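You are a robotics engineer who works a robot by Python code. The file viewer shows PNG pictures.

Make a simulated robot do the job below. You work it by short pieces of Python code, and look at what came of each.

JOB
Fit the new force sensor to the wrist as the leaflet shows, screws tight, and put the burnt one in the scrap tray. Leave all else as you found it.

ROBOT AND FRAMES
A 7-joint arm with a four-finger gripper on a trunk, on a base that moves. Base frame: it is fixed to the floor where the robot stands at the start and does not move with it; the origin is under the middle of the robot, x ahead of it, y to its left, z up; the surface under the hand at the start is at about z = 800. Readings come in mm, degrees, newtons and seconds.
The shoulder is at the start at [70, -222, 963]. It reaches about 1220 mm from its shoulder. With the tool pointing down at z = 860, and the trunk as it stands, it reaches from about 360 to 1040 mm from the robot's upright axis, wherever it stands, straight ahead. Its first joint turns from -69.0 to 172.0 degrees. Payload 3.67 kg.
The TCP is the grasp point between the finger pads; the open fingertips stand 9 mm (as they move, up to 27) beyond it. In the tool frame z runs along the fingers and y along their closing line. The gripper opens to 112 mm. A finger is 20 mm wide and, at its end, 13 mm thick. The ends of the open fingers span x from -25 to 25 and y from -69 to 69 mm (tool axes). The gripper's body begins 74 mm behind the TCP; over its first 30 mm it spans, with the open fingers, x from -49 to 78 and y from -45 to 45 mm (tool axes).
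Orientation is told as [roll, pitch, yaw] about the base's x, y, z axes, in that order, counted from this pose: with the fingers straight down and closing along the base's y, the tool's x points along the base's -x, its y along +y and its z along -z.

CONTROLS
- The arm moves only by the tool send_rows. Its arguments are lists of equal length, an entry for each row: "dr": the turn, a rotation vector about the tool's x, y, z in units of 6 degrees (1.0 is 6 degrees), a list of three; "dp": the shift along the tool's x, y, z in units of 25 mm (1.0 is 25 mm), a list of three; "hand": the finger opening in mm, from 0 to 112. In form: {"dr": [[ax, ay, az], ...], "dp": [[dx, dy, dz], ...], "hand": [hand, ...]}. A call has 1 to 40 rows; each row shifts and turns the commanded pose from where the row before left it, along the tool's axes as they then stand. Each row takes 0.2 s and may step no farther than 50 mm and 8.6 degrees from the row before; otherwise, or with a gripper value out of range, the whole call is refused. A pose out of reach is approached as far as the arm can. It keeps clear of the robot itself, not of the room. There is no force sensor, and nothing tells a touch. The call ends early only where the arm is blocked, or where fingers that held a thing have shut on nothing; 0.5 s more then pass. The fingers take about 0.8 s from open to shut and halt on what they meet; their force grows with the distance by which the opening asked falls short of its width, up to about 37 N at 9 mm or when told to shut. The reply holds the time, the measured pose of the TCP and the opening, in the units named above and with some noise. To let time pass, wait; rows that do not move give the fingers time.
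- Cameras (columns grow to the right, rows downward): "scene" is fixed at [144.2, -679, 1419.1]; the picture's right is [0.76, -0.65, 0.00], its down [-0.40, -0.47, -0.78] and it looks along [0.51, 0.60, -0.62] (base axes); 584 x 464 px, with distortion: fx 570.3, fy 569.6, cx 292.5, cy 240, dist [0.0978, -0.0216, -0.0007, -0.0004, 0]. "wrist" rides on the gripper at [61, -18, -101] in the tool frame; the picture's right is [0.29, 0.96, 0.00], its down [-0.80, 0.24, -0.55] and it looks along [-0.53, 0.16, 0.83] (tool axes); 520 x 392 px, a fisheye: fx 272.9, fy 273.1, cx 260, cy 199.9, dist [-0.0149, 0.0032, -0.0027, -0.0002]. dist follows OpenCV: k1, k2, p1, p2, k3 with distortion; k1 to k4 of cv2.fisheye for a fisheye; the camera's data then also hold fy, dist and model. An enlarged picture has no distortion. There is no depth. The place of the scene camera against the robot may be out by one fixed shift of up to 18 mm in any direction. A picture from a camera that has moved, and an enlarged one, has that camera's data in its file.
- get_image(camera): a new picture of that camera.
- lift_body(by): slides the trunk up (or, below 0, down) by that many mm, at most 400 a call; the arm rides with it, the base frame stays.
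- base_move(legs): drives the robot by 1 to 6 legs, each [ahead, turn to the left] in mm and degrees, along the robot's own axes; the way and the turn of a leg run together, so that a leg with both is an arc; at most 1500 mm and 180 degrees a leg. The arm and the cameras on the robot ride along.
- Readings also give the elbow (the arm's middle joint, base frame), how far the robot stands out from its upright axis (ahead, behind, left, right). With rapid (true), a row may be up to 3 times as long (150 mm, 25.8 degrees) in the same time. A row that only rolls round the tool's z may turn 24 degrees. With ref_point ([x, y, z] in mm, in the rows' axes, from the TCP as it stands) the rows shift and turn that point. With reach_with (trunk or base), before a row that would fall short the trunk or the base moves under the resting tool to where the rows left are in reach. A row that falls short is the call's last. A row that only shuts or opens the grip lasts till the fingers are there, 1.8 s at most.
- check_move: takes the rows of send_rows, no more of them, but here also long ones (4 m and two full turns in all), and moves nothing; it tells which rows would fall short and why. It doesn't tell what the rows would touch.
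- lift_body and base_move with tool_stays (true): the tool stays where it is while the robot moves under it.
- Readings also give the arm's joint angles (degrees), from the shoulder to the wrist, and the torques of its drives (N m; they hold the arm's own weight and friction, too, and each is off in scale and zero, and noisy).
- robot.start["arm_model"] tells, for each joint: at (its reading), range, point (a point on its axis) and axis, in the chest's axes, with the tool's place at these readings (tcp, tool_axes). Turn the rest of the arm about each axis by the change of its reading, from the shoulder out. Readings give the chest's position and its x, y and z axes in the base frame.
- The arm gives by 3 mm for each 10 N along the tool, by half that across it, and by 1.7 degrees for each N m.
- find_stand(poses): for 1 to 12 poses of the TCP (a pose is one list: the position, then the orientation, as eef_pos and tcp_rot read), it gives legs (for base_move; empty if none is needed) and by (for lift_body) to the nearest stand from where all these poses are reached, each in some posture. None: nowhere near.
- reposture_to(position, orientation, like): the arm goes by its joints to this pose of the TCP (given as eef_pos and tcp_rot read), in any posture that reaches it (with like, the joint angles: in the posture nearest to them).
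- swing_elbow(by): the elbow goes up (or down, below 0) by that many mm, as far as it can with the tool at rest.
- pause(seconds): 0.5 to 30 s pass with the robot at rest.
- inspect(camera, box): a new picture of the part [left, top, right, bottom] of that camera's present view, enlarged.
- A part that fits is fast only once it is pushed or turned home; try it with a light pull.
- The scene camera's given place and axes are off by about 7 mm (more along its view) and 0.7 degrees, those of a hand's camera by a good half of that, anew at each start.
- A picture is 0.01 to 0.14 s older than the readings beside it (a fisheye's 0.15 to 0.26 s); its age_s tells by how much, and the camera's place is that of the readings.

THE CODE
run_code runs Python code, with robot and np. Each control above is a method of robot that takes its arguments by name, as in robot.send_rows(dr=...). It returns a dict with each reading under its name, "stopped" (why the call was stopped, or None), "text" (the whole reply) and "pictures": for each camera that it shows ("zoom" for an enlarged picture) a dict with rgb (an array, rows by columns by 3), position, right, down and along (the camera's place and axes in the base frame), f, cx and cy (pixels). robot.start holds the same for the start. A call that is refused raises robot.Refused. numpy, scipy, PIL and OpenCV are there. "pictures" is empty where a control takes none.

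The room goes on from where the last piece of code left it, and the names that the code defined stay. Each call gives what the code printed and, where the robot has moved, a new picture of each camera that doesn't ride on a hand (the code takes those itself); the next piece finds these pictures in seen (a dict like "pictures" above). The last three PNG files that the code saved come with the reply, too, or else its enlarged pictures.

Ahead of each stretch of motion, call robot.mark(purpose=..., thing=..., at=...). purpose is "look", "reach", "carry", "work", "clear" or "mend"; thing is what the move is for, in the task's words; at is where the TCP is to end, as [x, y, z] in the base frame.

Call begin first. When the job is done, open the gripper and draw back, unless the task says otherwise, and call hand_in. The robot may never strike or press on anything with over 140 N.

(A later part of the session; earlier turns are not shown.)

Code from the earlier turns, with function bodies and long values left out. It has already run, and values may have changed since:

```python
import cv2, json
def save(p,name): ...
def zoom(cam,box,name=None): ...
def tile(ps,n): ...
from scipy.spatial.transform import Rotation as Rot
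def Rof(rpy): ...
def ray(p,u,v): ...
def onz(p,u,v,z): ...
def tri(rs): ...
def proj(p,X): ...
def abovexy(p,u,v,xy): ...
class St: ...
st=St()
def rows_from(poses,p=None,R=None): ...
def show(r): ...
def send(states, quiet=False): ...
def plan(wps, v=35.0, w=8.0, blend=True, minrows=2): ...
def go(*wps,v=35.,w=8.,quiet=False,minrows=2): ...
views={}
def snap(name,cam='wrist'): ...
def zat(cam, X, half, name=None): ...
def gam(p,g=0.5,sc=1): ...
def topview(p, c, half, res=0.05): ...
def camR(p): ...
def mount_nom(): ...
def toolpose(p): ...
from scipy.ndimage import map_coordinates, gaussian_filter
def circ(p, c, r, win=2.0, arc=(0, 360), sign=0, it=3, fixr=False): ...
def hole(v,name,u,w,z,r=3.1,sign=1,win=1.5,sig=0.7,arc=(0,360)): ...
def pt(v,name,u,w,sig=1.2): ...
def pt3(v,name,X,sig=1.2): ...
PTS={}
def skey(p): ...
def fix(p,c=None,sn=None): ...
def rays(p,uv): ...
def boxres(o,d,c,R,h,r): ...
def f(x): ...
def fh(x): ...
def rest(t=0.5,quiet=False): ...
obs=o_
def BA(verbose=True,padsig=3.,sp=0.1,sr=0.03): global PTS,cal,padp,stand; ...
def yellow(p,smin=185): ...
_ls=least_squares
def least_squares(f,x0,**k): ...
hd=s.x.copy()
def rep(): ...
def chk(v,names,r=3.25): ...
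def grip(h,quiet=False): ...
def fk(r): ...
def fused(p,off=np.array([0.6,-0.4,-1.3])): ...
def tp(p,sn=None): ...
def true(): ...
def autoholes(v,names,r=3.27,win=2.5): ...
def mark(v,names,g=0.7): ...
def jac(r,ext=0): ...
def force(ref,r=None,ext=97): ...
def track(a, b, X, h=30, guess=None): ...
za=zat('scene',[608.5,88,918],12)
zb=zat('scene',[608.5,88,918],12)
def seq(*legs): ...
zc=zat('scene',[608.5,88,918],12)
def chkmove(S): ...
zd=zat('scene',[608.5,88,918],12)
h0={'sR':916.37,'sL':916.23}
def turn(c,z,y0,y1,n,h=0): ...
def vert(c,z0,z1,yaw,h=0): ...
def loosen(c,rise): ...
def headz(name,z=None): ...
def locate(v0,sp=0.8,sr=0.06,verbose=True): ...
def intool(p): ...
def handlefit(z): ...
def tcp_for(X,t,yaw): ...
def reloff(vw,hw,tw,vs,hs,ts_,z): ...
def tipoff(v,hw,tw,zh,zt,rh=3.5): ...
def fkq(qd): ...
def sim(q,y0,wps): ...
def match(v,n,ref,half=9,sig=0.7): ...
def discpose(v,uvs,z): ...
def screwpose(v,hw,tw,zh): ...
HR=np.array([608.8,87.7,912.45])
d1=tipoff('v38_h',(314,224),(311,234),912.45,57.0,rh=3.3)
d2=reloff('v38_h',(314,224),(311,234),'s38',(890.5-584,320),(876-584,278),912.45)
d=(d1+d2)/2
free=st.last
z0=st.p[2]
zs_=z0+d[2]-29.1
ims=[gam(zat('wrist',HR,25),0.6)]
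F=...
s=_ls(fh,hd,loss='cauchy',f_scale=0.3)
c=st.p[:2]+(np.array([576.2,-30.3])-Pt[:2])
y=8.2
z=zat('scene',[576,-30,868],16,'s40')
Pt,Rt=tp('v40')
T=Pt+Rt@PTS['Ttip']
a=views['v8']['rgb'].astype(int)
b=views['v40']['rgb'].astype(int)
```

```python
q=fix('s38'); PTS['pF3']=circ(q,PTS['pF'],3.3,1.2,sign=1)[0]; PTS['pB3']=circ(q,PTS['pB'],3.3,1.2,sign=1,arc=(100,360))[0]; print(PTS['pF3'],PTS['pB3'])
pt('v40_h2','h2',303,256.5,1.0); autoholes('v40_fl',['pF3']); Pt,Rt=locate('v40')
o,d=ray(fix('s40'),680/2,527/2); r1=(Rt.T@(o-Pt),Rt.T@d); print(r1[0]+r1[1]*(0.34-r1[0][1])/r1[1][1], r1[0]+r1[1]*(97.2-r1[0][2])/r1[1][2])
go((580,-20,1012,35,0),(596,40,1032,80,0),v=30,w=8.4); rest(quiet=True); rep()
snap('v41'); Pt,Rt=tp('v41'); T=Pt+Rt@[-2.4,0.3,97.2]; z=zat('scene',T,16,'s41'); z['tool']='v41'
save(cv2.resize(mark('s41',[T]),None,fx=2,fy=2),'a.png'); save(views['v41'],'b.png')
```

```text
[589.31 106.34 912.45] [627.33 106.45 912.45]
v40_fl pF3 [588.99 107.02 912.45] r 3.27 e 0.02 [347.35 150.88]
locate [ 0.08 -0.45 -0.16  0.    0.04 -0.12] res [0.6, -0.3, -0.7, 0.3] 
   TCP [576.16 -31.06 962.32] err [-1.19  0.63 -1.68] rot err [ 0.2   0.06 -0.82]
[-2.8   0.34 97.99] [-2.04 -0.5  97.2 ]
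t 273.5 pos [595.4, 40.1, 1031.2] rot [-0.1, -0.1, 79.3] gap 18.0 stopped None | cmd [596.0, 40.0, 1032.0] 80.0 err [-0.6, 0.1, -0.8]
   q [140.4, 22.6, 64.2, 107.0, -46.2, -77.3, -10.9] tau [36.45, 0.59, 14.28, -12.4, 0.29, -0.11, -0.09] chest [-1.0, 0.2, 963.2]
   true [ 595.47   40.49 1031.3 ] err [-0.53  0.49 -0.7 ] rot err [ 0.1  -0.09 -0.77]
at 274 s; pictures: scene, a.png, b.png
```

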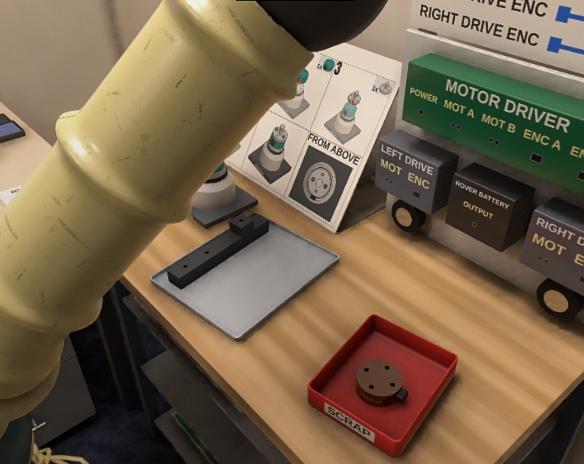

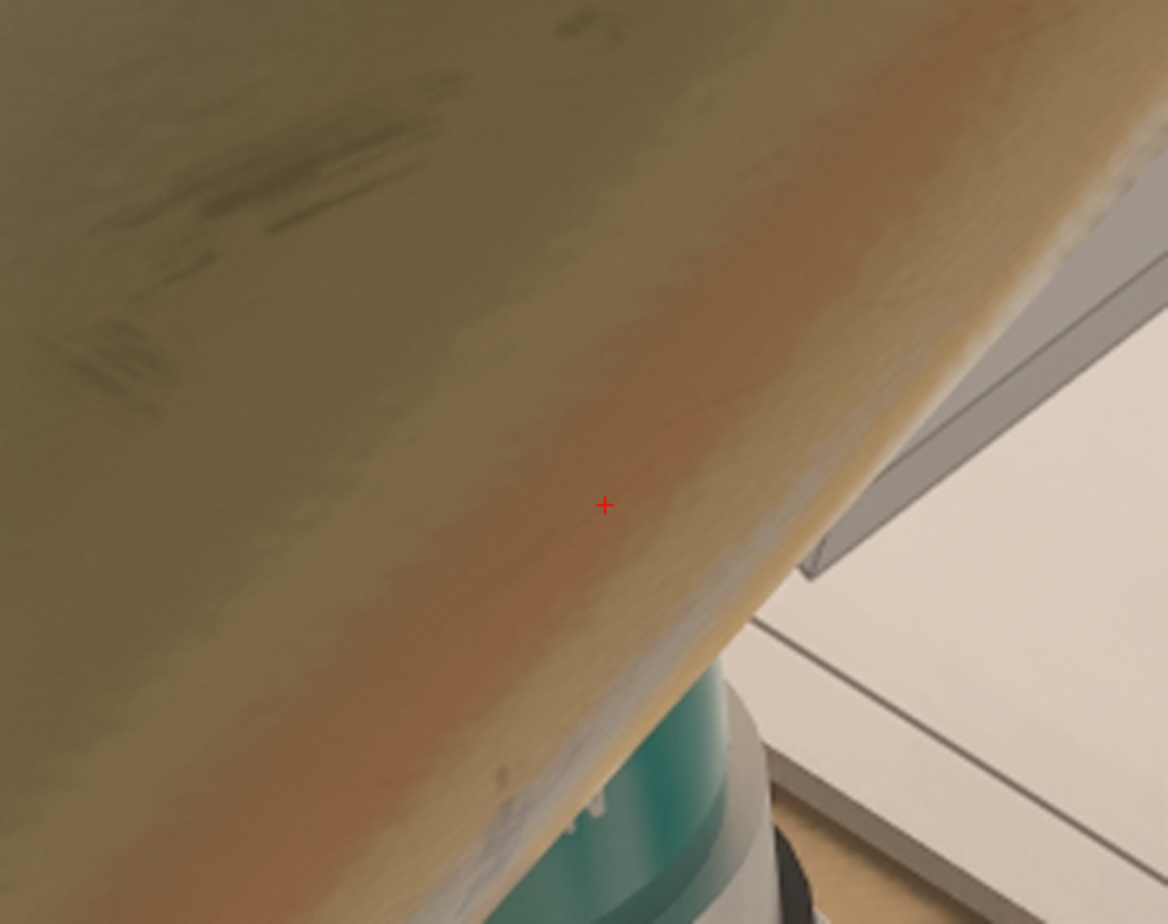

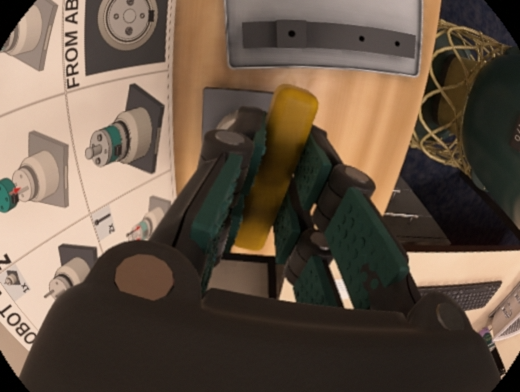

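```python
TIP=np.array([-2.4,-0.1,97.6]); PTS['Ttip2']=TIP
def tcpxy(c,yaw): return np.array(c[:2])-(Rof([0,0,yaw])@TIP)[:2]
SR=np.array([608.45,87.4,921.3]); Y1=178.; Y0=Y1-270
tR=SR[:2]-[0.3,0.2]
go((605,75,1034,135,0),(*tcpxy(tR,Y1),1033,Y1,0),(*tcpxy(tR,Y1),1026,Y1,0),v=20,w=8.4); rest(quiet=True); rep()
snap('v42'); zat('wrist',[625,100,900],42,'v42_fl'); zat('wrist',[668,107,813],62,'v42_base'); zat('wrist',[728,40,830],45,'v42_leaf')
save(tile([views['v42'],mark('v42_fl',['pB3','pF3']),views['v42_base'],mark('v42_leaf',['L1','L2','L3','L4'])],2),'a.png')
```

```text
t 277.1 pos [612.8, 87.0, 1026.1] rot [-0.2, 0.0, 177.4] gap 18.0 stopped None | cmd [610.5, 87.0, 1026.0] 178.0 err [2.3, -0.0, 0.1]
   q [124.2, 21.3, 82.2, 102.3, -57.9, -88.6, -98.9] tau [41.54, 1.08, 18.13, -9.27, 0.16, 0.04, -0.14] chest [0.4, -1.8, 964.6]
   true [ 611.41   87.18 1026.63] err [0.86 0.16 0.63] rot err [ 0.05  0.06 -0.83]
at 278 s; pictures: scene, a.png
```

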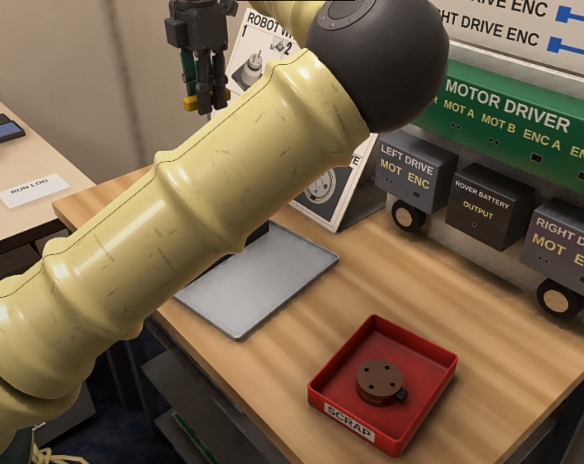

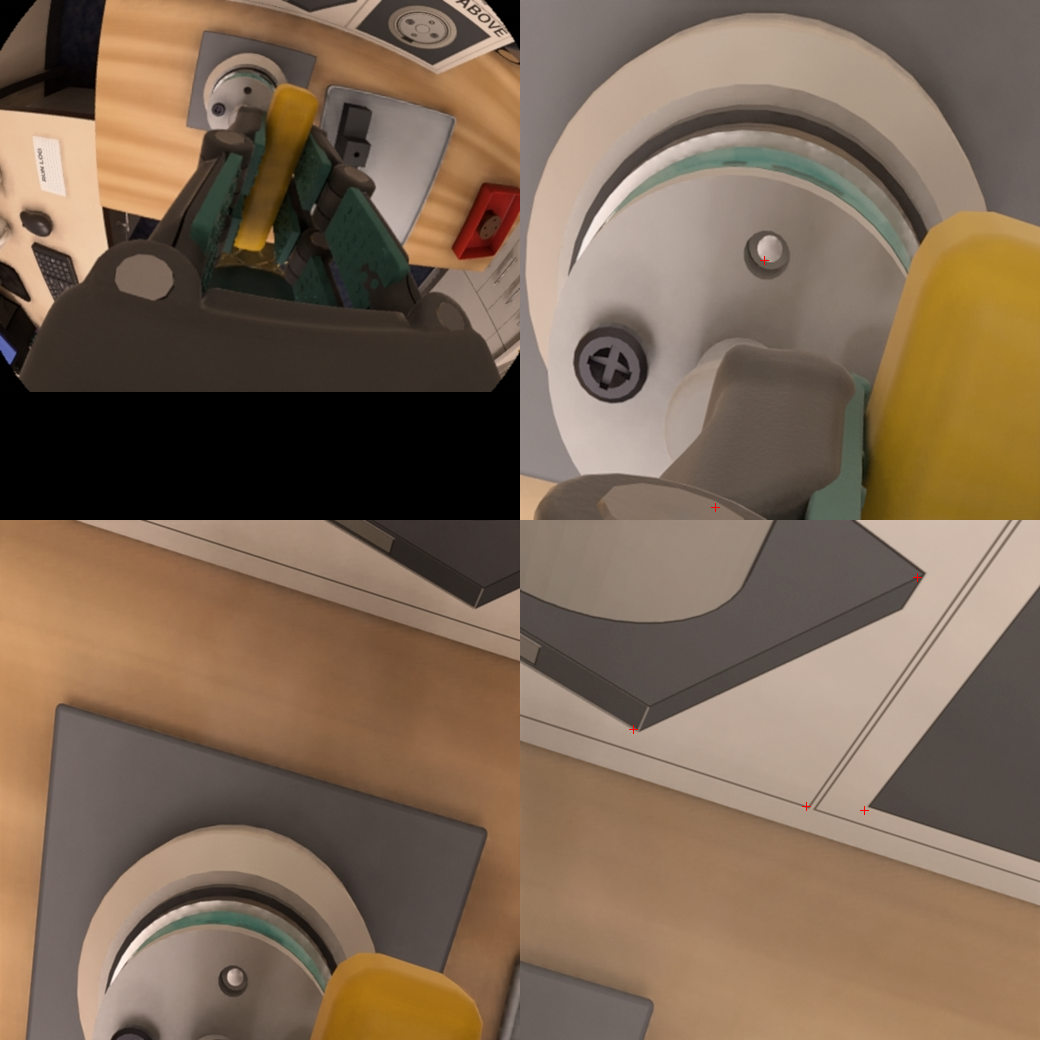

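```python
p=fix('v42_fl'); cp=circ(p,onz(p,249,249,909.3),1.85,0.4); print(cp); pt('v42_fl','pinB',*proj(p,cp[0])[0],0.7)
pt('v42_leaf','L1',868-520,807-520); pt('v42_leaf','L2',639-520,732-520); pt('v42_leaf','L3',925-520,573-520); pt('v42_leaf','L4',811.5-520,808.5-520)
Pt,Rt=locate('v42'); T=Pt+Rt@TIP; print('tip',T)
p=fix('v42_fl'); print('hole',circ(p,onz(p,247,254,912.45),3.3,0.7,sign=1),'far screw',circ(p,onz(p,90,366,920),5.43,0.8,sign=1))
def roll_rows(c,legs):
    # rows about the bit; legs: list of (z,yaw)
    dr=[];dp=[]; z,y=st.p[2],st.yaw
    for zz,yy in legs:
        dr.append([0,0,-(yy-y)/6]); dp.append([0,0,-(zz-z)/25]); z,y=zz,yy
    return dict(dr=dr,dp=dp,hand=[0]*len(dr),ref_point=[float(TIP[0]),float(TIP[1]),0])
S=turn([0,0],st.p[2],Y1,Y0,18); print(robot.check_move(**roll_rows(None,S[:,2:4]))['text'])
```

```text
(array([628.46, 106.05, 909.3 ]), np.float64(1.825682264203562), np.float64(0.020474678579919026))
locate [-0.64  0.56 -0.28  0.06 -0.03  0.06] res [0.5, 0.7, 0.7, 1.0, -0.7, -4.4, -0.9, 0.9, -0.7, -3.1] 
   TCP [ 610.76   87.74 1026.35] err [0.22 0.73 0.35] rot err [ 0.11  0.03 -0.78]
tip [608.33  88.15 928.75]
hole (array([627.53, 106.99, 912.45]), np.float64(3.297835825843607), np.float64(0.020413807305462273)) far screw (array([608.95, 125.81, 920.  ]), np.float64(5.3906314965069555), np.float64(0.020811278210639994))
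every row is in reach
at 278 s; pictures: scene
```

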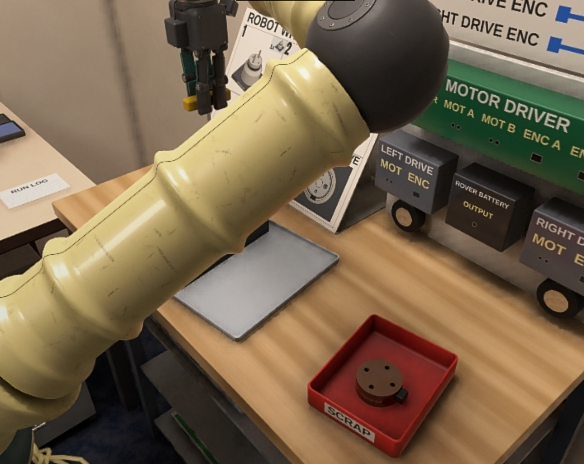

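```python
def spin(legs,quiet=True):
    legs=np.array(legs); c=st.p[:2]+(st.R@TIP)[:2]
    r=robot.send_rows(**roll_rows(None,legs))
    st.yaw=float(legs[-1,1]); st.R=Rof([0,0,st.yaw]); st.p=np.r_[tcpxy(c,st.yaw),legs[-1,0]]; st.last=r; st.log.append((st.p.copy(),st.yaw,{k:v for k,v in r.items() if k!='pictures'}))
    if not quiet or r['stopped']: show(r)
    if r['stopped']: print(r['text']); raise RuntimeError('stopped')
    return r
tR=tR+[0.4,-0.45]; free=st.last
robot.mark(purpose='work',thing='screw (near): tighten',at=[608.7,87.7,1012])
go((*tcpxy(tR,Y1),1023,Y1,0),(*tcpxy(tR,Y1),1013,Y1,0),v=5); rep(); print(force(free))
Pt,Rt=true(); print('tip z',Pt[2]-97.6)
if Pt[2]-97.6<920.2:
    spin(turn([0,0],1013,Y1,Y0,19)[:,2:4],False); rep()
    z=zat('scene',[608.5,88,918],12); print(headz('sR',z)); save(gam(z,0.6,2),'a.png')
```

```text
t 278.6 pos [611.7, 85.5, 1015.0] rot [-0.1, -0.3, 177.2] gap 18.0 stopped None | cmd [610.9, 86.6, 1013.0] 178.0 err [0.8, -1.1, 2.0]
   q [123.4, 21.4, 82.1, 102.8, -58.5, -88.2, -98.5] tau [37.48, 0.3, 14.25, -8.26, -0.37, 0.39, -0.19] chest [-0.0, -0.9, 963.6]
   true [ 611.25   86.45 1015.37] err [ 0.3  -0.11  2.37] rot err [ 0.08  0.28 -0.82]
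(array([-1.66, -0.56,  8.33]), np.float64(-0.1))
tip z 917.7741813983087
t 282.8 pos [610.2, 89.4, 1015.3] rot [0.0, 0.0, -92.6] gap 18.0 stopped None | cmd [608.7, 89.1, 1013.0] -92.0 err [1.5, 0.3, 2.3]
   q [164.0, -7.2, 30.1, 103.2, -2.3, -59.4, 124.6] tau [26.08, 13.81, 2.87, -13.55, 0.72, -0.04, -0.28] chest [0.3, -0.5, 963.5]
   true [ 609.59   89.45 1014.66] err [0.85 0.31 1.66] rot err [-0.03 -0.07 -0.62]
919.03
at 283 s; pictures: scene, a.png
```

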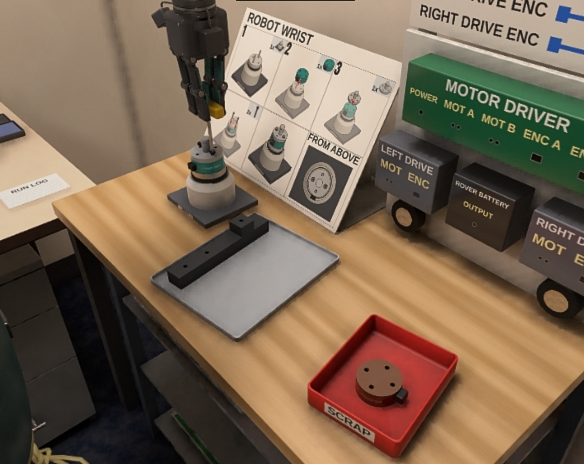

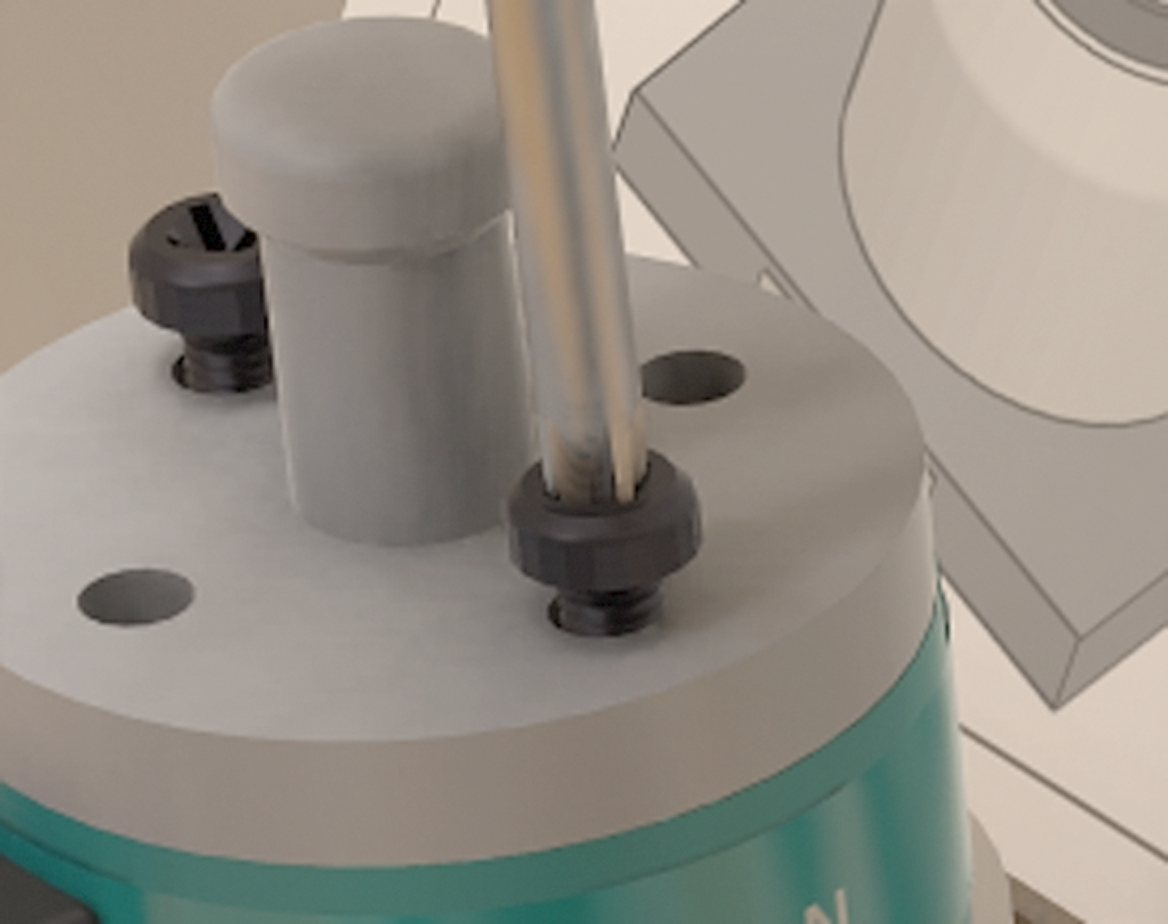

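```python
def rise(name,z):
    p=fix(z); c=PTS[name]; d=p['position'][:2]-c[:2]; a0=np.arctan2(d[1],d[0])
    im=gaussian_filter(z['rgb'].astype(float).mean(2),0.6); zs=np.arange(914,926,0.02); out=[]
    for a in a0+np.radians([120,125,130,230,235,240] if name=='sR' else [228,232,236,240]):
        X=np.c_[np.full(len(zs),c[0]+4.6*np.cos(a)),np.full(len(zs),c[1]+4.6*np.sin(a)),zs]; uv=proj(p,X); I=map_coordinates(im,[uv[:,1],uv[:,0]],order=1)
        k=np.where(I<55)[0]; runs=np.split(k,np.where(np.diff(k)>25)[0]+1); out.append(zs[max(runs,key=len)[-1]])
    return float(np.mean(out))
r0={n:rise(n,za) for n in ('sR','sL')}
print([round(rise('sR',k)-r0['sR'],2) for k in (views['s9'],zb,zc,zd,views['tmp2'],z)],rise('sL',z)-r0['sL'])
def backstroke(r,y1=Y1):
    zu=1018+r
    spin(np.vstack([vert([0,0],st.p[2],zu,st.yaw),turn([0,0],zu,st.yaw,y1,max(6,int(abs(y1-st.yaw)/19.3+3.5)))])[:,2:4])
def tighten(r,y0=Y0):
    zp=1008+r-0.4; y1=st.yaw
    spin(np.vstack([vert([0,0],st.p[2],zp,y1),[[0,0,zp,y1,0]],turn([0,0],zp,y1,y0,max(6,int(abs(y1-y0)/18+3.5)))])[:,2:4])
rr=rise('sR',z)-r0['sR']; ims=[]
for i in range(2):
    backstroke(rr); rep(); tighten(rr); rep(); z=zat('scene',[608.5,88,918],12); r2=rise('sR',z)-r0['sR']; print('RISE',round(r2,2),round(r2-rr,2),st.last['joint torques']); ims.append(gam(z,0.6)); d=r2-rr; rr=r2
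    if abs(d+0.75)>0.15: break
save(tile(ims,2),'a.png')
```

```text
[-1.66, 0.01, -0.21, 0.07, 1.63, 1.31] 4.849999999995589
   true [ 611.81   86.99 1018.88] err [ 0.86  0.43 -0.43] rot err [ 0.21  0.08 -0.61]
   true [ 608.32   90.11 1014.68] err [-0.42  0.97  5.77] rot err [ 0.08 -0.2  -0.69]
RISE 0.7 -0.61 [21.12, 9.7, 1.49, -10.07, 0.46, 0.19, -0.15]
   true [ 611.67   87.61 1016.45] err [ 0.72  1.04 -2.25] rot err [ 0.3   0.09 -0.63]
   true [ 608.38   89.51 1013.28] err [-0.35  0.36  4.98] rot err [ 0.16 -0.28 -0.6 ]
RISE 0.23 -0.47 [22.76, 10.9, 2.82, -10.79, 0.42, 0.04, -0.17]
at 301 s; pictures: scene, a.png
```

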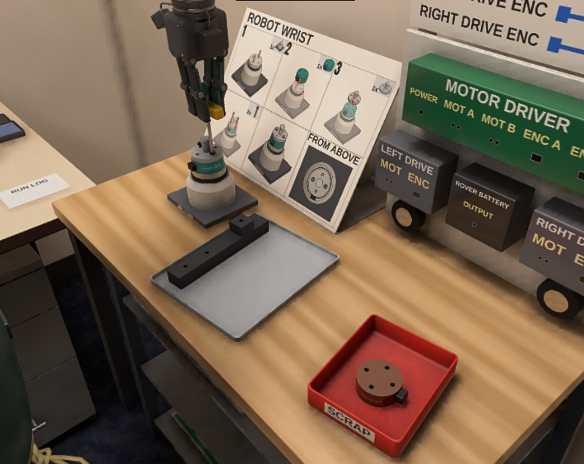

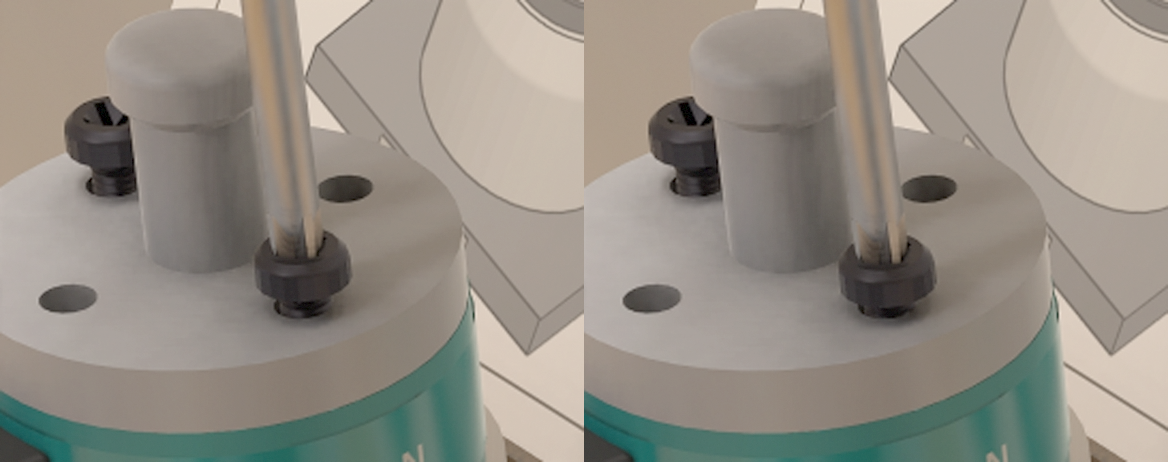

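```python
def riseR(z):
    # top outline of the head, right of the shaft
    p=fix(z); c=PTS['sR']; d=p['position'][:2]-c[:2]; a0=np.arctan2(d[1],d[0])
    im=gaussian_filter(z['rgb'].astype(float).mean(2),0.6); zs=np.arange(923,914,-0.02); out=[]
    for a in a0+np.radians([115,120,125]):
        X=np.c_[np.full(len(zs),c[0]+4.6*np.cos(a)),np.full(len(zs),c[1]+4.6*np.sin(a)),zs]; uv=proj(p,X); I=map_coordinates(im,[uv[:,1],uv[:,0]],order=1)
        g=gaussian_filter(np.gradient(I),5); out.append(zs[np.argmin(g)])
    return float(np.median(out))
b0=riseR(za); print([round(riseR(k)-b0,2) for k in (views['s9'],zb,zc,zd,views['tmp2'],z)])
```

```text
[-0.04, 0.18, 0.7, 1.44, 5.0, 2.58]
at 301 s; pictures: none, as the robot has not moved
```

```python
rr=riseR(z)-b0; ims=[]
for i in range(3):
    backstroke(rr); rep(); tighten(rr); rep(); z=zat('scene',[608.5,88,918],12); r2=riseR(z)-b0; print('RISE',round(r2,2),round(r2-rr,2),st.last['joint torques']); ims.append(gam(z,0.6)); d=r2-rr; rr=r2
    if abs(d+0.75)>0.15: break
save(tile(ims+[gam(za,0.6)],2),'a.png')
```

```text
true [ 611.74   85.96 1019.27] err [ 0.8  -0.61 -1.31] rot err [ 0.32  0.2  -0.58]
   true [ 608.59   89.05 1012.45] err [-0.14 -0.09  2.27] rot err [ 0.38 -0.15 -0.5 ]
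RISE 1.92 -0.66 [27.07, 11.48, 3.42, -14.69, 0.15, -0.02, -0.19]
   true [ 611.9    87.27 1019.39] err [ 0.95  0.71 -0.53] rot err [ 0.16  0.15 -0.71]
   true [ 609.2    89.96 1012.02] err [0.47 0.82 2.5 ] rot err [-0.05 -0.07 -0.21]
RISE 1.18 -0.74 [25.92, 11.84, 3.08, -12.75, 0.31, 0.1, -0.07]
   true [ 612.09   86.66 1018.05] err [ 1.15  0.09 -1.13] rot err [-0.05 -0.18 -0.6 ]
   true [ 608.56   90.12 1011.22] err [-0.18  0.98  2.44] rot err [-0.04 -0.22 -0.41]
RISE 0.4 -0.78 [26.65, 11.33, 4.85, -13.34, 0.58, -0.34, -0.13]
at 329 s; pictures: scene, a.png
```

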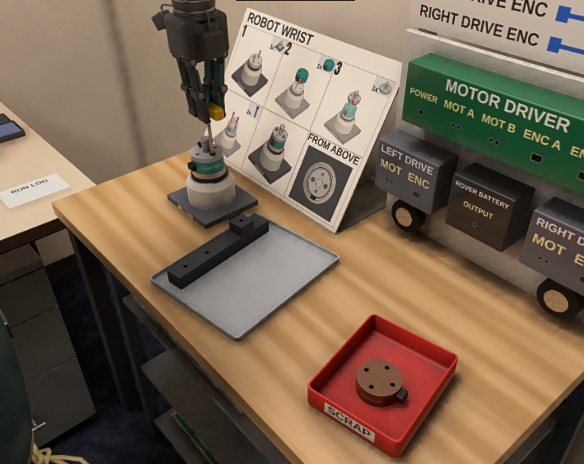

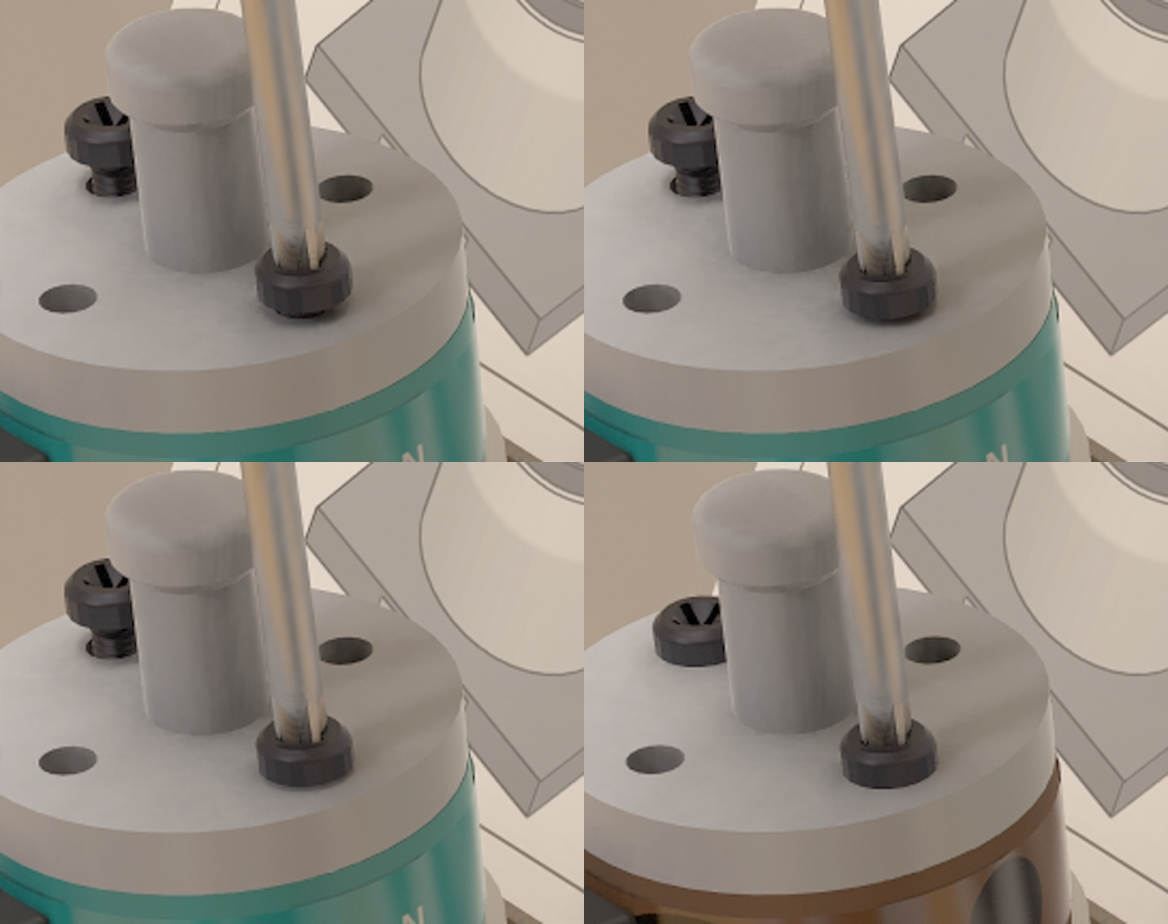

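```python
def state(name='sR'):
    Pt,Rt=true(); er=np.degrees(Rot.from_matrix(Rt@st.R.T).as_rotvec()); z=zat('scene',[608.5,88,918],12)
    try: r=riseR(z)-b0 if name=='sR' else rise('sL',z)-r0['sL']
    except Exception: r=np.nan
    t7=st.last['joint torques'][6]; print('yaw %.0f tau7 %.2f lag %.2f dz %.1f gap %.1f rise %.2f'%(st.yaw,t7,er[2],Pt[2]-st.p[2],st.last['finger_gap'],r),np.round(er[:2],2)); return t7,er[2],z
backstroke(rr,88); rep()
zp=1005.2
spin(np.vstack([vert([0,0],st.p[2],zp,88),[[0,0,zp,88,0]],turn([0,0],zp,88,-17,9)])[:,2:4]); t7,lag,z=state()
while t7<0.2 and lag<0.1 and st.yaw>-120:
    spin([[zp,st.yaw-5],[zp,st.yaw-10]]); t7,lag,z=state()
save(tile([gam(z,0.6),gam(za,0.6),snap('tmp3')],2),'a.png')
```

```text
true [ 609.58   84.25 1017.48] err [ 1.21 -0.11 -0.92] rot err [ 0.22 -0.06 -0.6 ]
yaw -17 tau7 -0.04 lag -0.34 dz 6.5 gap 18.0 rise 0.10 [ 0.35 -0.14]
yaw -27 tau7 -0.07 lag -0.41 dz 5.8 gap 18.0 rise 0.10 [ 0.44 -0.29]
yaw -37 tau7 -0.02 lag -0.28 dz 6.1 gap 18.0 rise 0.08 [ 0.11 -0.24]
yaw -47 tau7 -0.11 lag -0.34 dz 5.8 gap 18.0 rise 0.08 [ 0.04 -0.4 ]
yaw -57 tau7 -0.04 lag -0.41 dz 5.6 gap 18.0 rise 0.04 [-0.08 -0.25]
yaw -67 tau7 -0.16 lag -0.49 dz 5.0 gap 18.0 rise -0.02 [0.19 0.07]
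yaw -77 tau7 -0.13 lag -0.13 dz 4.5 gap 18.0 rise -0.02 [ 0.2  -0.15]
yaw -87 tau7 -0.01 lag -0.26 dz 4.9 gap 18.0 rise -0.04 [ 0.15 -0.11]
yaw -97 tau7 0.02 lag -0.26 dz 5.8 gap 18.0 rise -0.08 [ 0.26 -0.24]
yaw -107 tau7 0.11 lag -0.10 dz 5.4 gap 18.0 rise -0.08 [ 0.16 -0.01]
yaw -117 tau7 0.01 lag 0.10 dz 5.4 gap 18.0 rise -0.08 [0.13 0.07]
yaw -127 tau7 0.21 lag 0.21 dz 5.2 gap 18.0 rise -0.10 [ 0.28 -0.09]
at 344 s; pictures: scene, a.png
```

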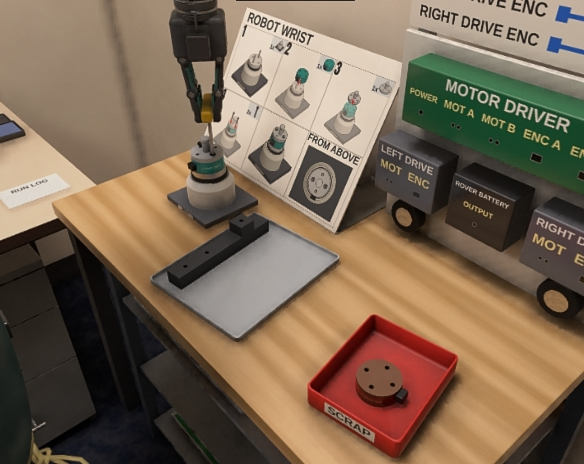

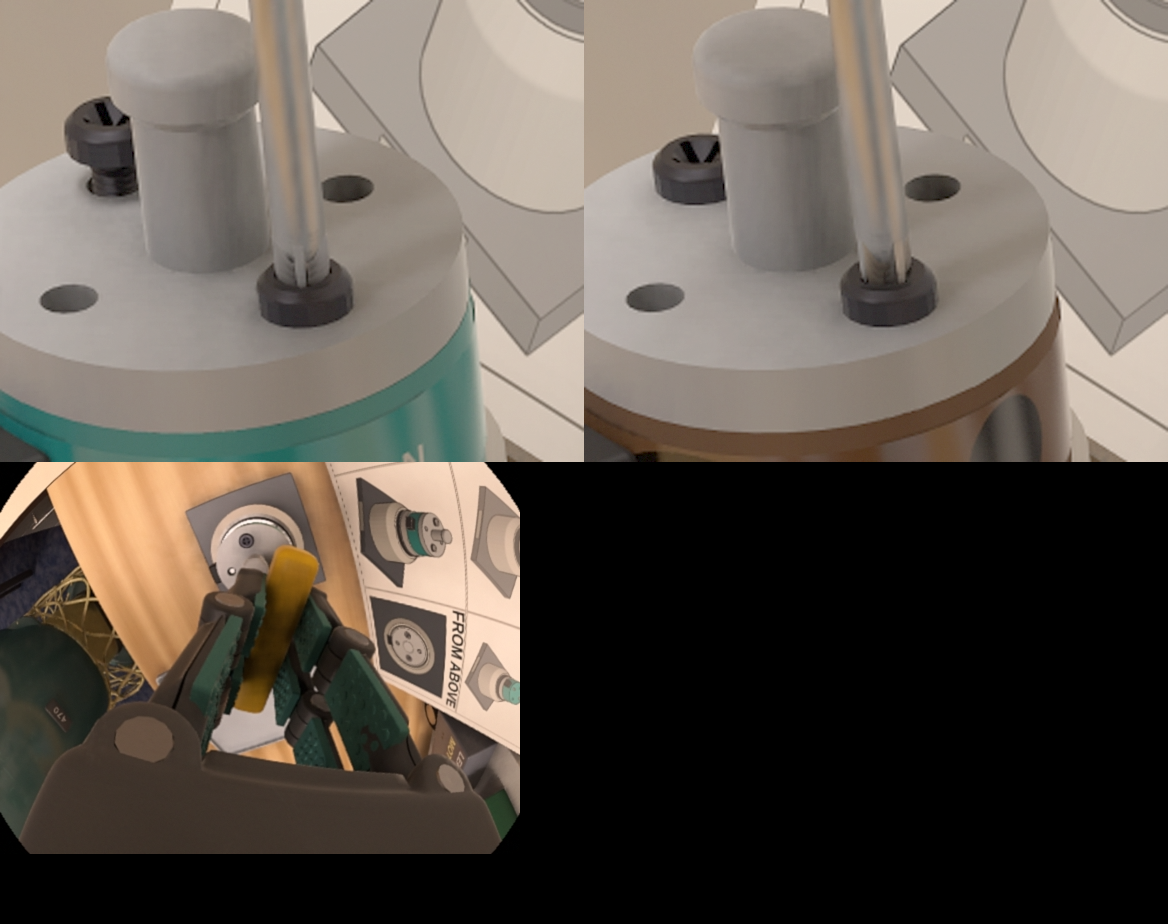

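```python
backstroke(0,53); rep()
zp=1003.5
spin(np.vstack([vert([0,0],st.p[2],1008,53),[[0,0,1005.5,53,0],[0,0,zp,53,0]]])[:,2:4]); t7,lag,z=state()
hist=[]
for i in range(7):
    spin([[zp,st.yaw-5],[zp,st.yaw-10]]); t7,lag,z=state(); hist.append((t7,lag))
    if t7>0.7 or lag>1.2 or st.last['finger_gap']>19 or (i>1 and lag<max(h[1] for h in hist)-0.5): break
save(tile([gam(z,0.6),snap('tmp3')],2),'a.png')
```

```text
true [ 608.56   85.63 1017.66] err [ 1.53  0.74 -0.34] rot err [ 0.04 -0.01 -0.5 ]
yaw 53 tau7 -0.02 lag -0.42 dz 7.2 gap 18.0 rise -0.12 [-0.12 -0.11]
yaw 43 tau7 0.05 lag 0.28 dz 7.6 gap 18.0 rise -0.10 [-0.26 -0.37]
yaw 33 tau7 0.42 lag 0.58 dz 6.8 gap 18.0 rise -0.10 [-0.12 -0.35]
yaw 23 tau7 0.55 lag 0.91 dz 6.7 gap 18.0 rise -0.10 [-0.02 -0.42]
yaw 13 tau7 0.54 lag 0.92 dz 6.6 gap 18.0 rise -0.12 [ 0.1  -0.39]
yaw 3 tau7 0.67 lag 1.17 dz 7.2 gap 18.2 rise -0.10 [ 0.   -0.31]
yaw -7 tau7 0.84 lag 1.44 dz 7.0 gap 18.2 rise -0.12 [ 0.04 -0.35]
at 353 s; pictures: scene, a.png
```

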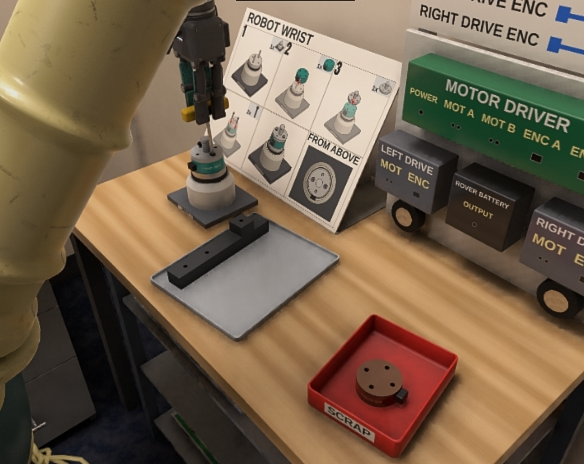

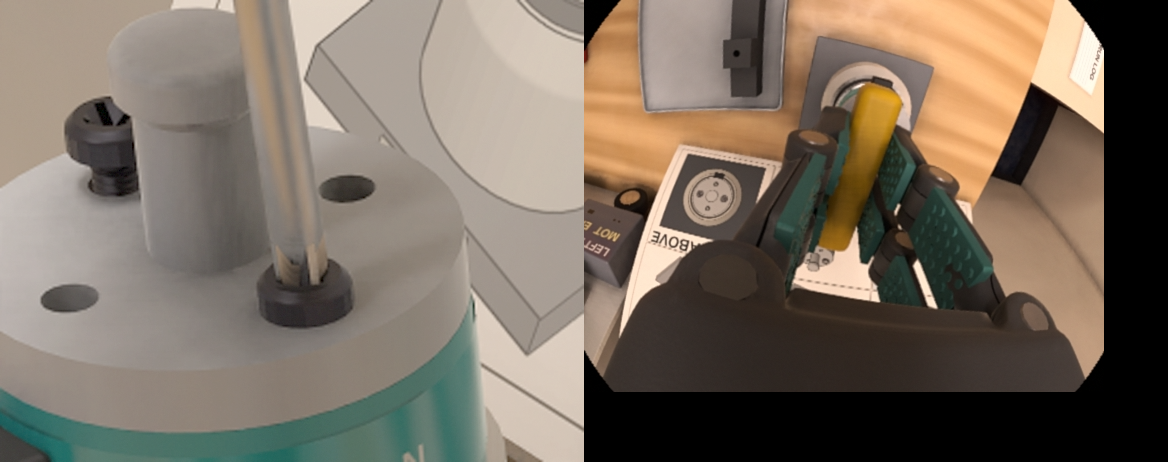

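```python
for i in range(5):
    spin([[zp,st.yaw-3],[zp,st.yaw-6]]); t7,lag,z=state(); hist.append((t7,lag))
    if t7>1.2 or lag>2.0 or st.last['finger_gap']>19 or (lag<max(h[1] for h in hist)-0.5): break
save(tile([gam(z,0.6),snap('tmp3')],2),'a.png')
```

```text
yaw -13 tau7 1.04 lag 1.28 dz 7.2 gap 18.2 rise -0.10 [ 0.04 -0.46]
yaw -19 tau7 0.97 lag 1.79 dz 7.1 gap 18.2 rise -0.10 [ 0.1  -0.37]
yaw -25 tau7 1.10 lag 1.97 dz 6.7 gap 18.2 rise -0.10 [ 0.09 -0.26]
yaw -31 tau7 0.98 lag 2.06 dz 6.7 gap 18.2 rise -0.10 [-0.05 -0.4 ]
at 356 s; pictures: scene, a.png
```

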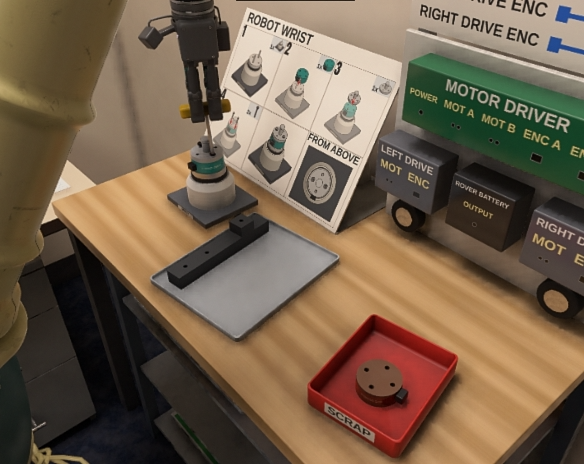

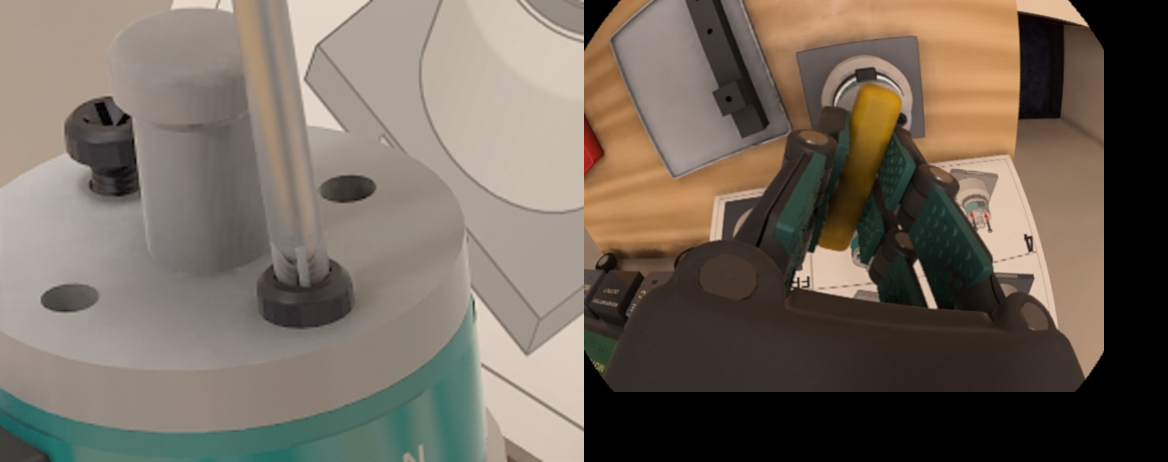

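```python
robot.mark(purpose='carry',thing='screwdriver',at=[608.8,125.7,1024])
spin([[zp,st.yaw+2.5],[1009,st.yaw+2.5],[1016,st.yaw+2.5],[1030,st.yaw+2.5],[1041,st.yaw+2.5],[1045,st.yaw+2.5]])
Pt,Rt=true(); T=Pt+Rt@TIP; zat('scene',[608.5,95,930],16,'s43'); ims=[mark('s43',[T],0.6)]
q=fix('s43'); print('near head',headz('sR',views['s43']),h0)
tL=tR+[0.1,38.0]; Y1=175.; Y0=Y1-270
S=plan([(*tcpxy(tL,Y1),1045,Y1,0),(*tcpxy(tL,Y1),1026,Y1,0)],v=10,w=8.5); send(S); rest(quiet=True); rep()
snap('v44'); zat('wrist',[625,110,900],42,'v44_fl'); zat('wrist',[728,40,830],45,'v44_leaf')
save(tile(ims+[views['v44'],mark('v44_fl',['pinB']),mark('v44_leaf',['L1','L2','L3','L4'])],2),'a.png')
```

```text
near head 916.11 {'sR': 916.37, 'sL': 916.23}
t 363.6 pos [613.1, 125.2, 1025.6] rot [0.0, -0.3, 174.6] gap 18.1 stopped None | cmd [611.0, 124.4, 1026.0] 175.0 err [2.1, 0.8, -0.4]
   q [118.9, 17.7, 88.4, 99.3, -61.4, -92.6, -92.5] tau [42.75, 2.3, 18.53, -8.7, 0.36, -0.04, -0.12] chest [0.1, -0.7, 963.3]
   true [ 612.51  124.74 1025.22] err [ 1.47  0.3  -0.78] rot err [ 0.11  0.26 -0.54]
at 364 s; pictures: scene, a.png
```

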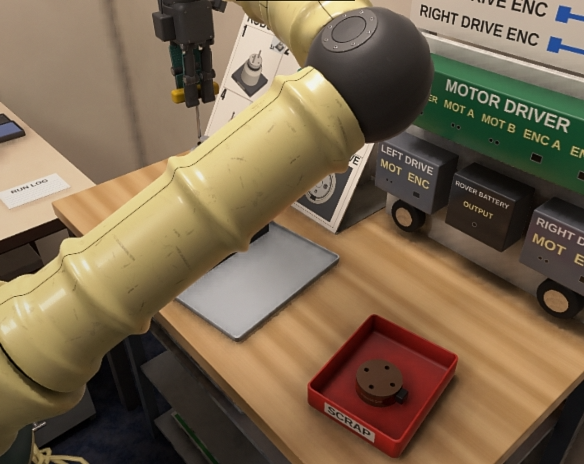

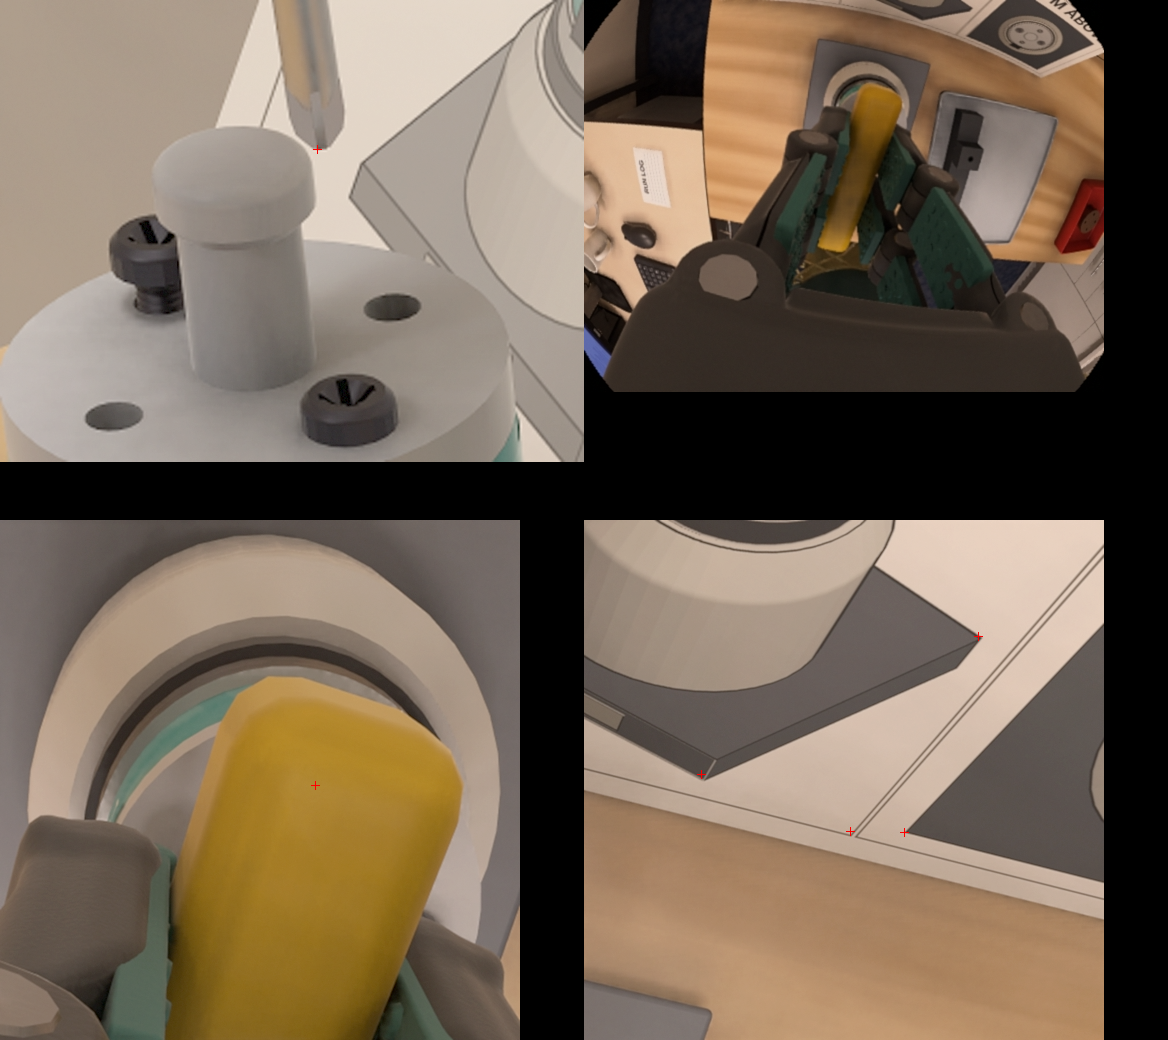

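```python
p42=fix('v42_leaf')
for n,uv in dict(L1=(905.5,832),L2=(705,780.5),L3=(981,637.5),L4=(853.5,836)).items():
    PTS[n+'b']=onz(p42,*obs[('v42_leaf',n)][:2],PTS[n][2]); pt('v44_leaf',n+'b',uv[0]-584,uv[1]-520)
p=fix('v42_base'); PTS['cL']=onz(p,59,704-520,813.5); PTS['cR']=onz(p,487,829-520,813.5)
zat('wrist',[668,107,813],66,'v44_base'); match('v44_base','cL','v42_base'); match('v44_base','cR','v42_base')
Pt,Rt=locate('v44'); T=Pt+Rt@(TIP-[0,0,0.8]); print(T)
zat('scene',[608.5,125,935],16,'s44'); save(cv2.resize(mark('s44',[T,T+[0,0,15],T+[0,0,30],[608.9,125.75,T[2]+10]]),None,fx=2,fy=2),'a.png')
```

```text
v44_base cL [-0.33 -0.96  0.  ] 0.989
v44_base cR [-0.59 -0.91  0.  ] 0.732
locate [ 0.27  0.77 -0.02  0.02 -0.01 -0.01] res [0.1, 0.7, -0.6, 0.2, 0.5, 0.4, -0.2, 0.2, -0.5, -0.2, 0.3, -1.5] 
   TCP [ 612.78  125.51 1025.2 ] err [ 1.74  1.07 -0.8 ] rot err [ 0.13  0.25 -0.55]
[609.98 126.07 928.41]
at 364 s; pictures: a.png
```

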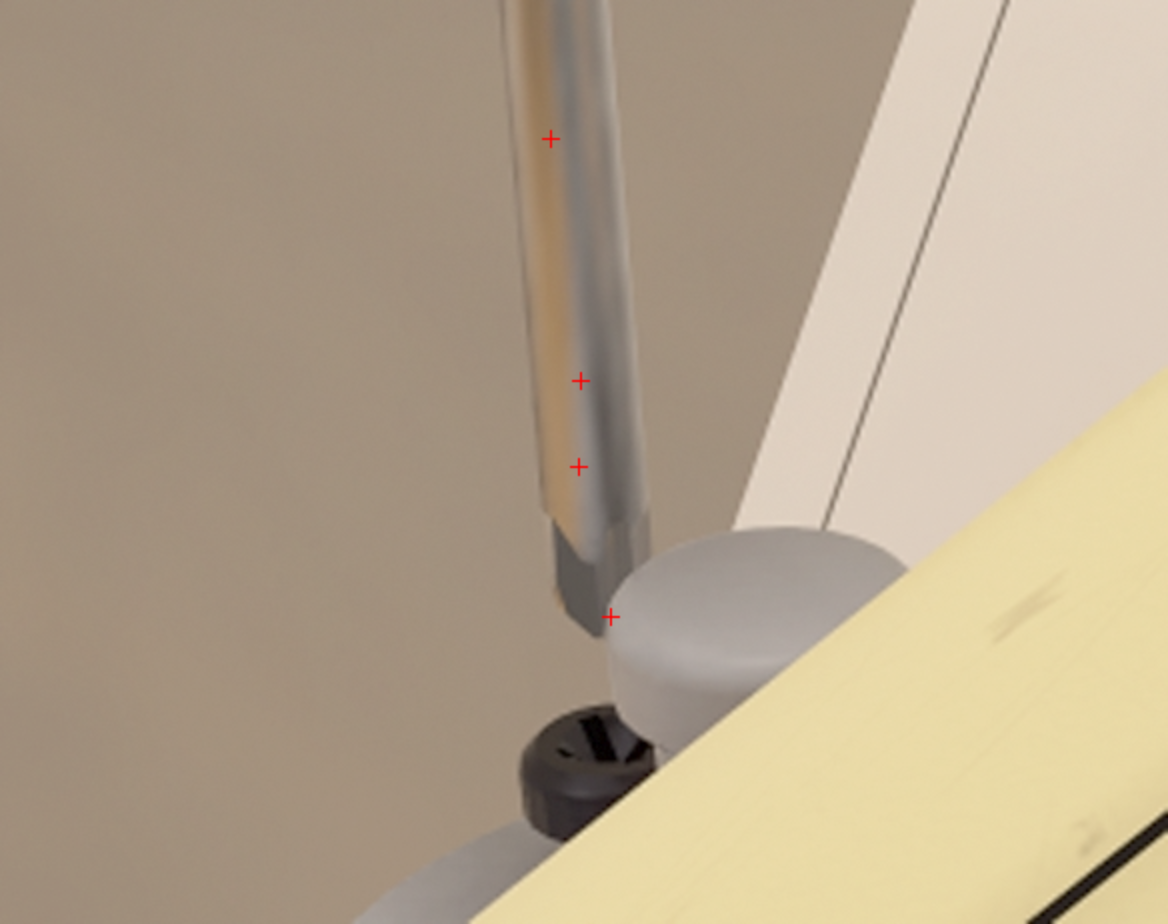

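```python
tL=tL+[-0.8,-0.3]; free=st.last
robot.mark(purpose='work',thing='screw (far): tighten',at=[608.8,125.7,1011])
go((*tcpxy(tL,Y1),1023,Y1,0),(*tcpxy(tL,Y1),1012.8,Y1,0),v=5); rep(); print(force(free))
Pt,Rt=true(); assert Pt[2]<1017
spin(turn([0,0],1012.8,Y1,Y0,19)[:,2:4]); rep()
z=zat('scene',[608.5,88,918],12); rr=rise('sL',z)-r0['sL']; print('RISE',rr); ims=[gam(z,0.6)]
if 3.9<rr<4.5:
  for i in range(3):
    backstroke(rr); rep(); tighten(rr,Y0) if False else None
    break
save(tile(ims,2),'a.png'); print(st.yaw)
```

```text
t 365.1 pos [611.7, 124.3, 1014.8] rot [-0.4, 0.0, 174.4] gap 18.1 stopped None | cmd [610.2, 124.1, 1012.8] 175.0 err [1.5, 0.2, 2.0]
   q [118.7, 17.9, 87.8, 100.2, -62.0, -91.5, -92.2] tau [38.9, -0.34, 15.09, -6.44, 0.58, 0.01, -0.06] chest [-0.1, -0.9, 963.4]
   true [ 611.53  124.49 1015.65] err [1.3  0.34 2.85] rot err [ 0.32 -0.04 -0.6 ]
(array([ 1.09, -0.5 ,  8.69]), np.float64(0.05))
   true [ 609.42  127.47 1015.44] err [1.26 0.64 2.64] rot err [ 0.34  0.1  -0.38]
RISE 4.074999999996294
   true [ 612.31  125.37 1022.07] err [ 2.07  1.11 -0.01] rot err [ 0.19  0.3  -0.61]
178.0
at 374 s; pictures: scene, a.png
```

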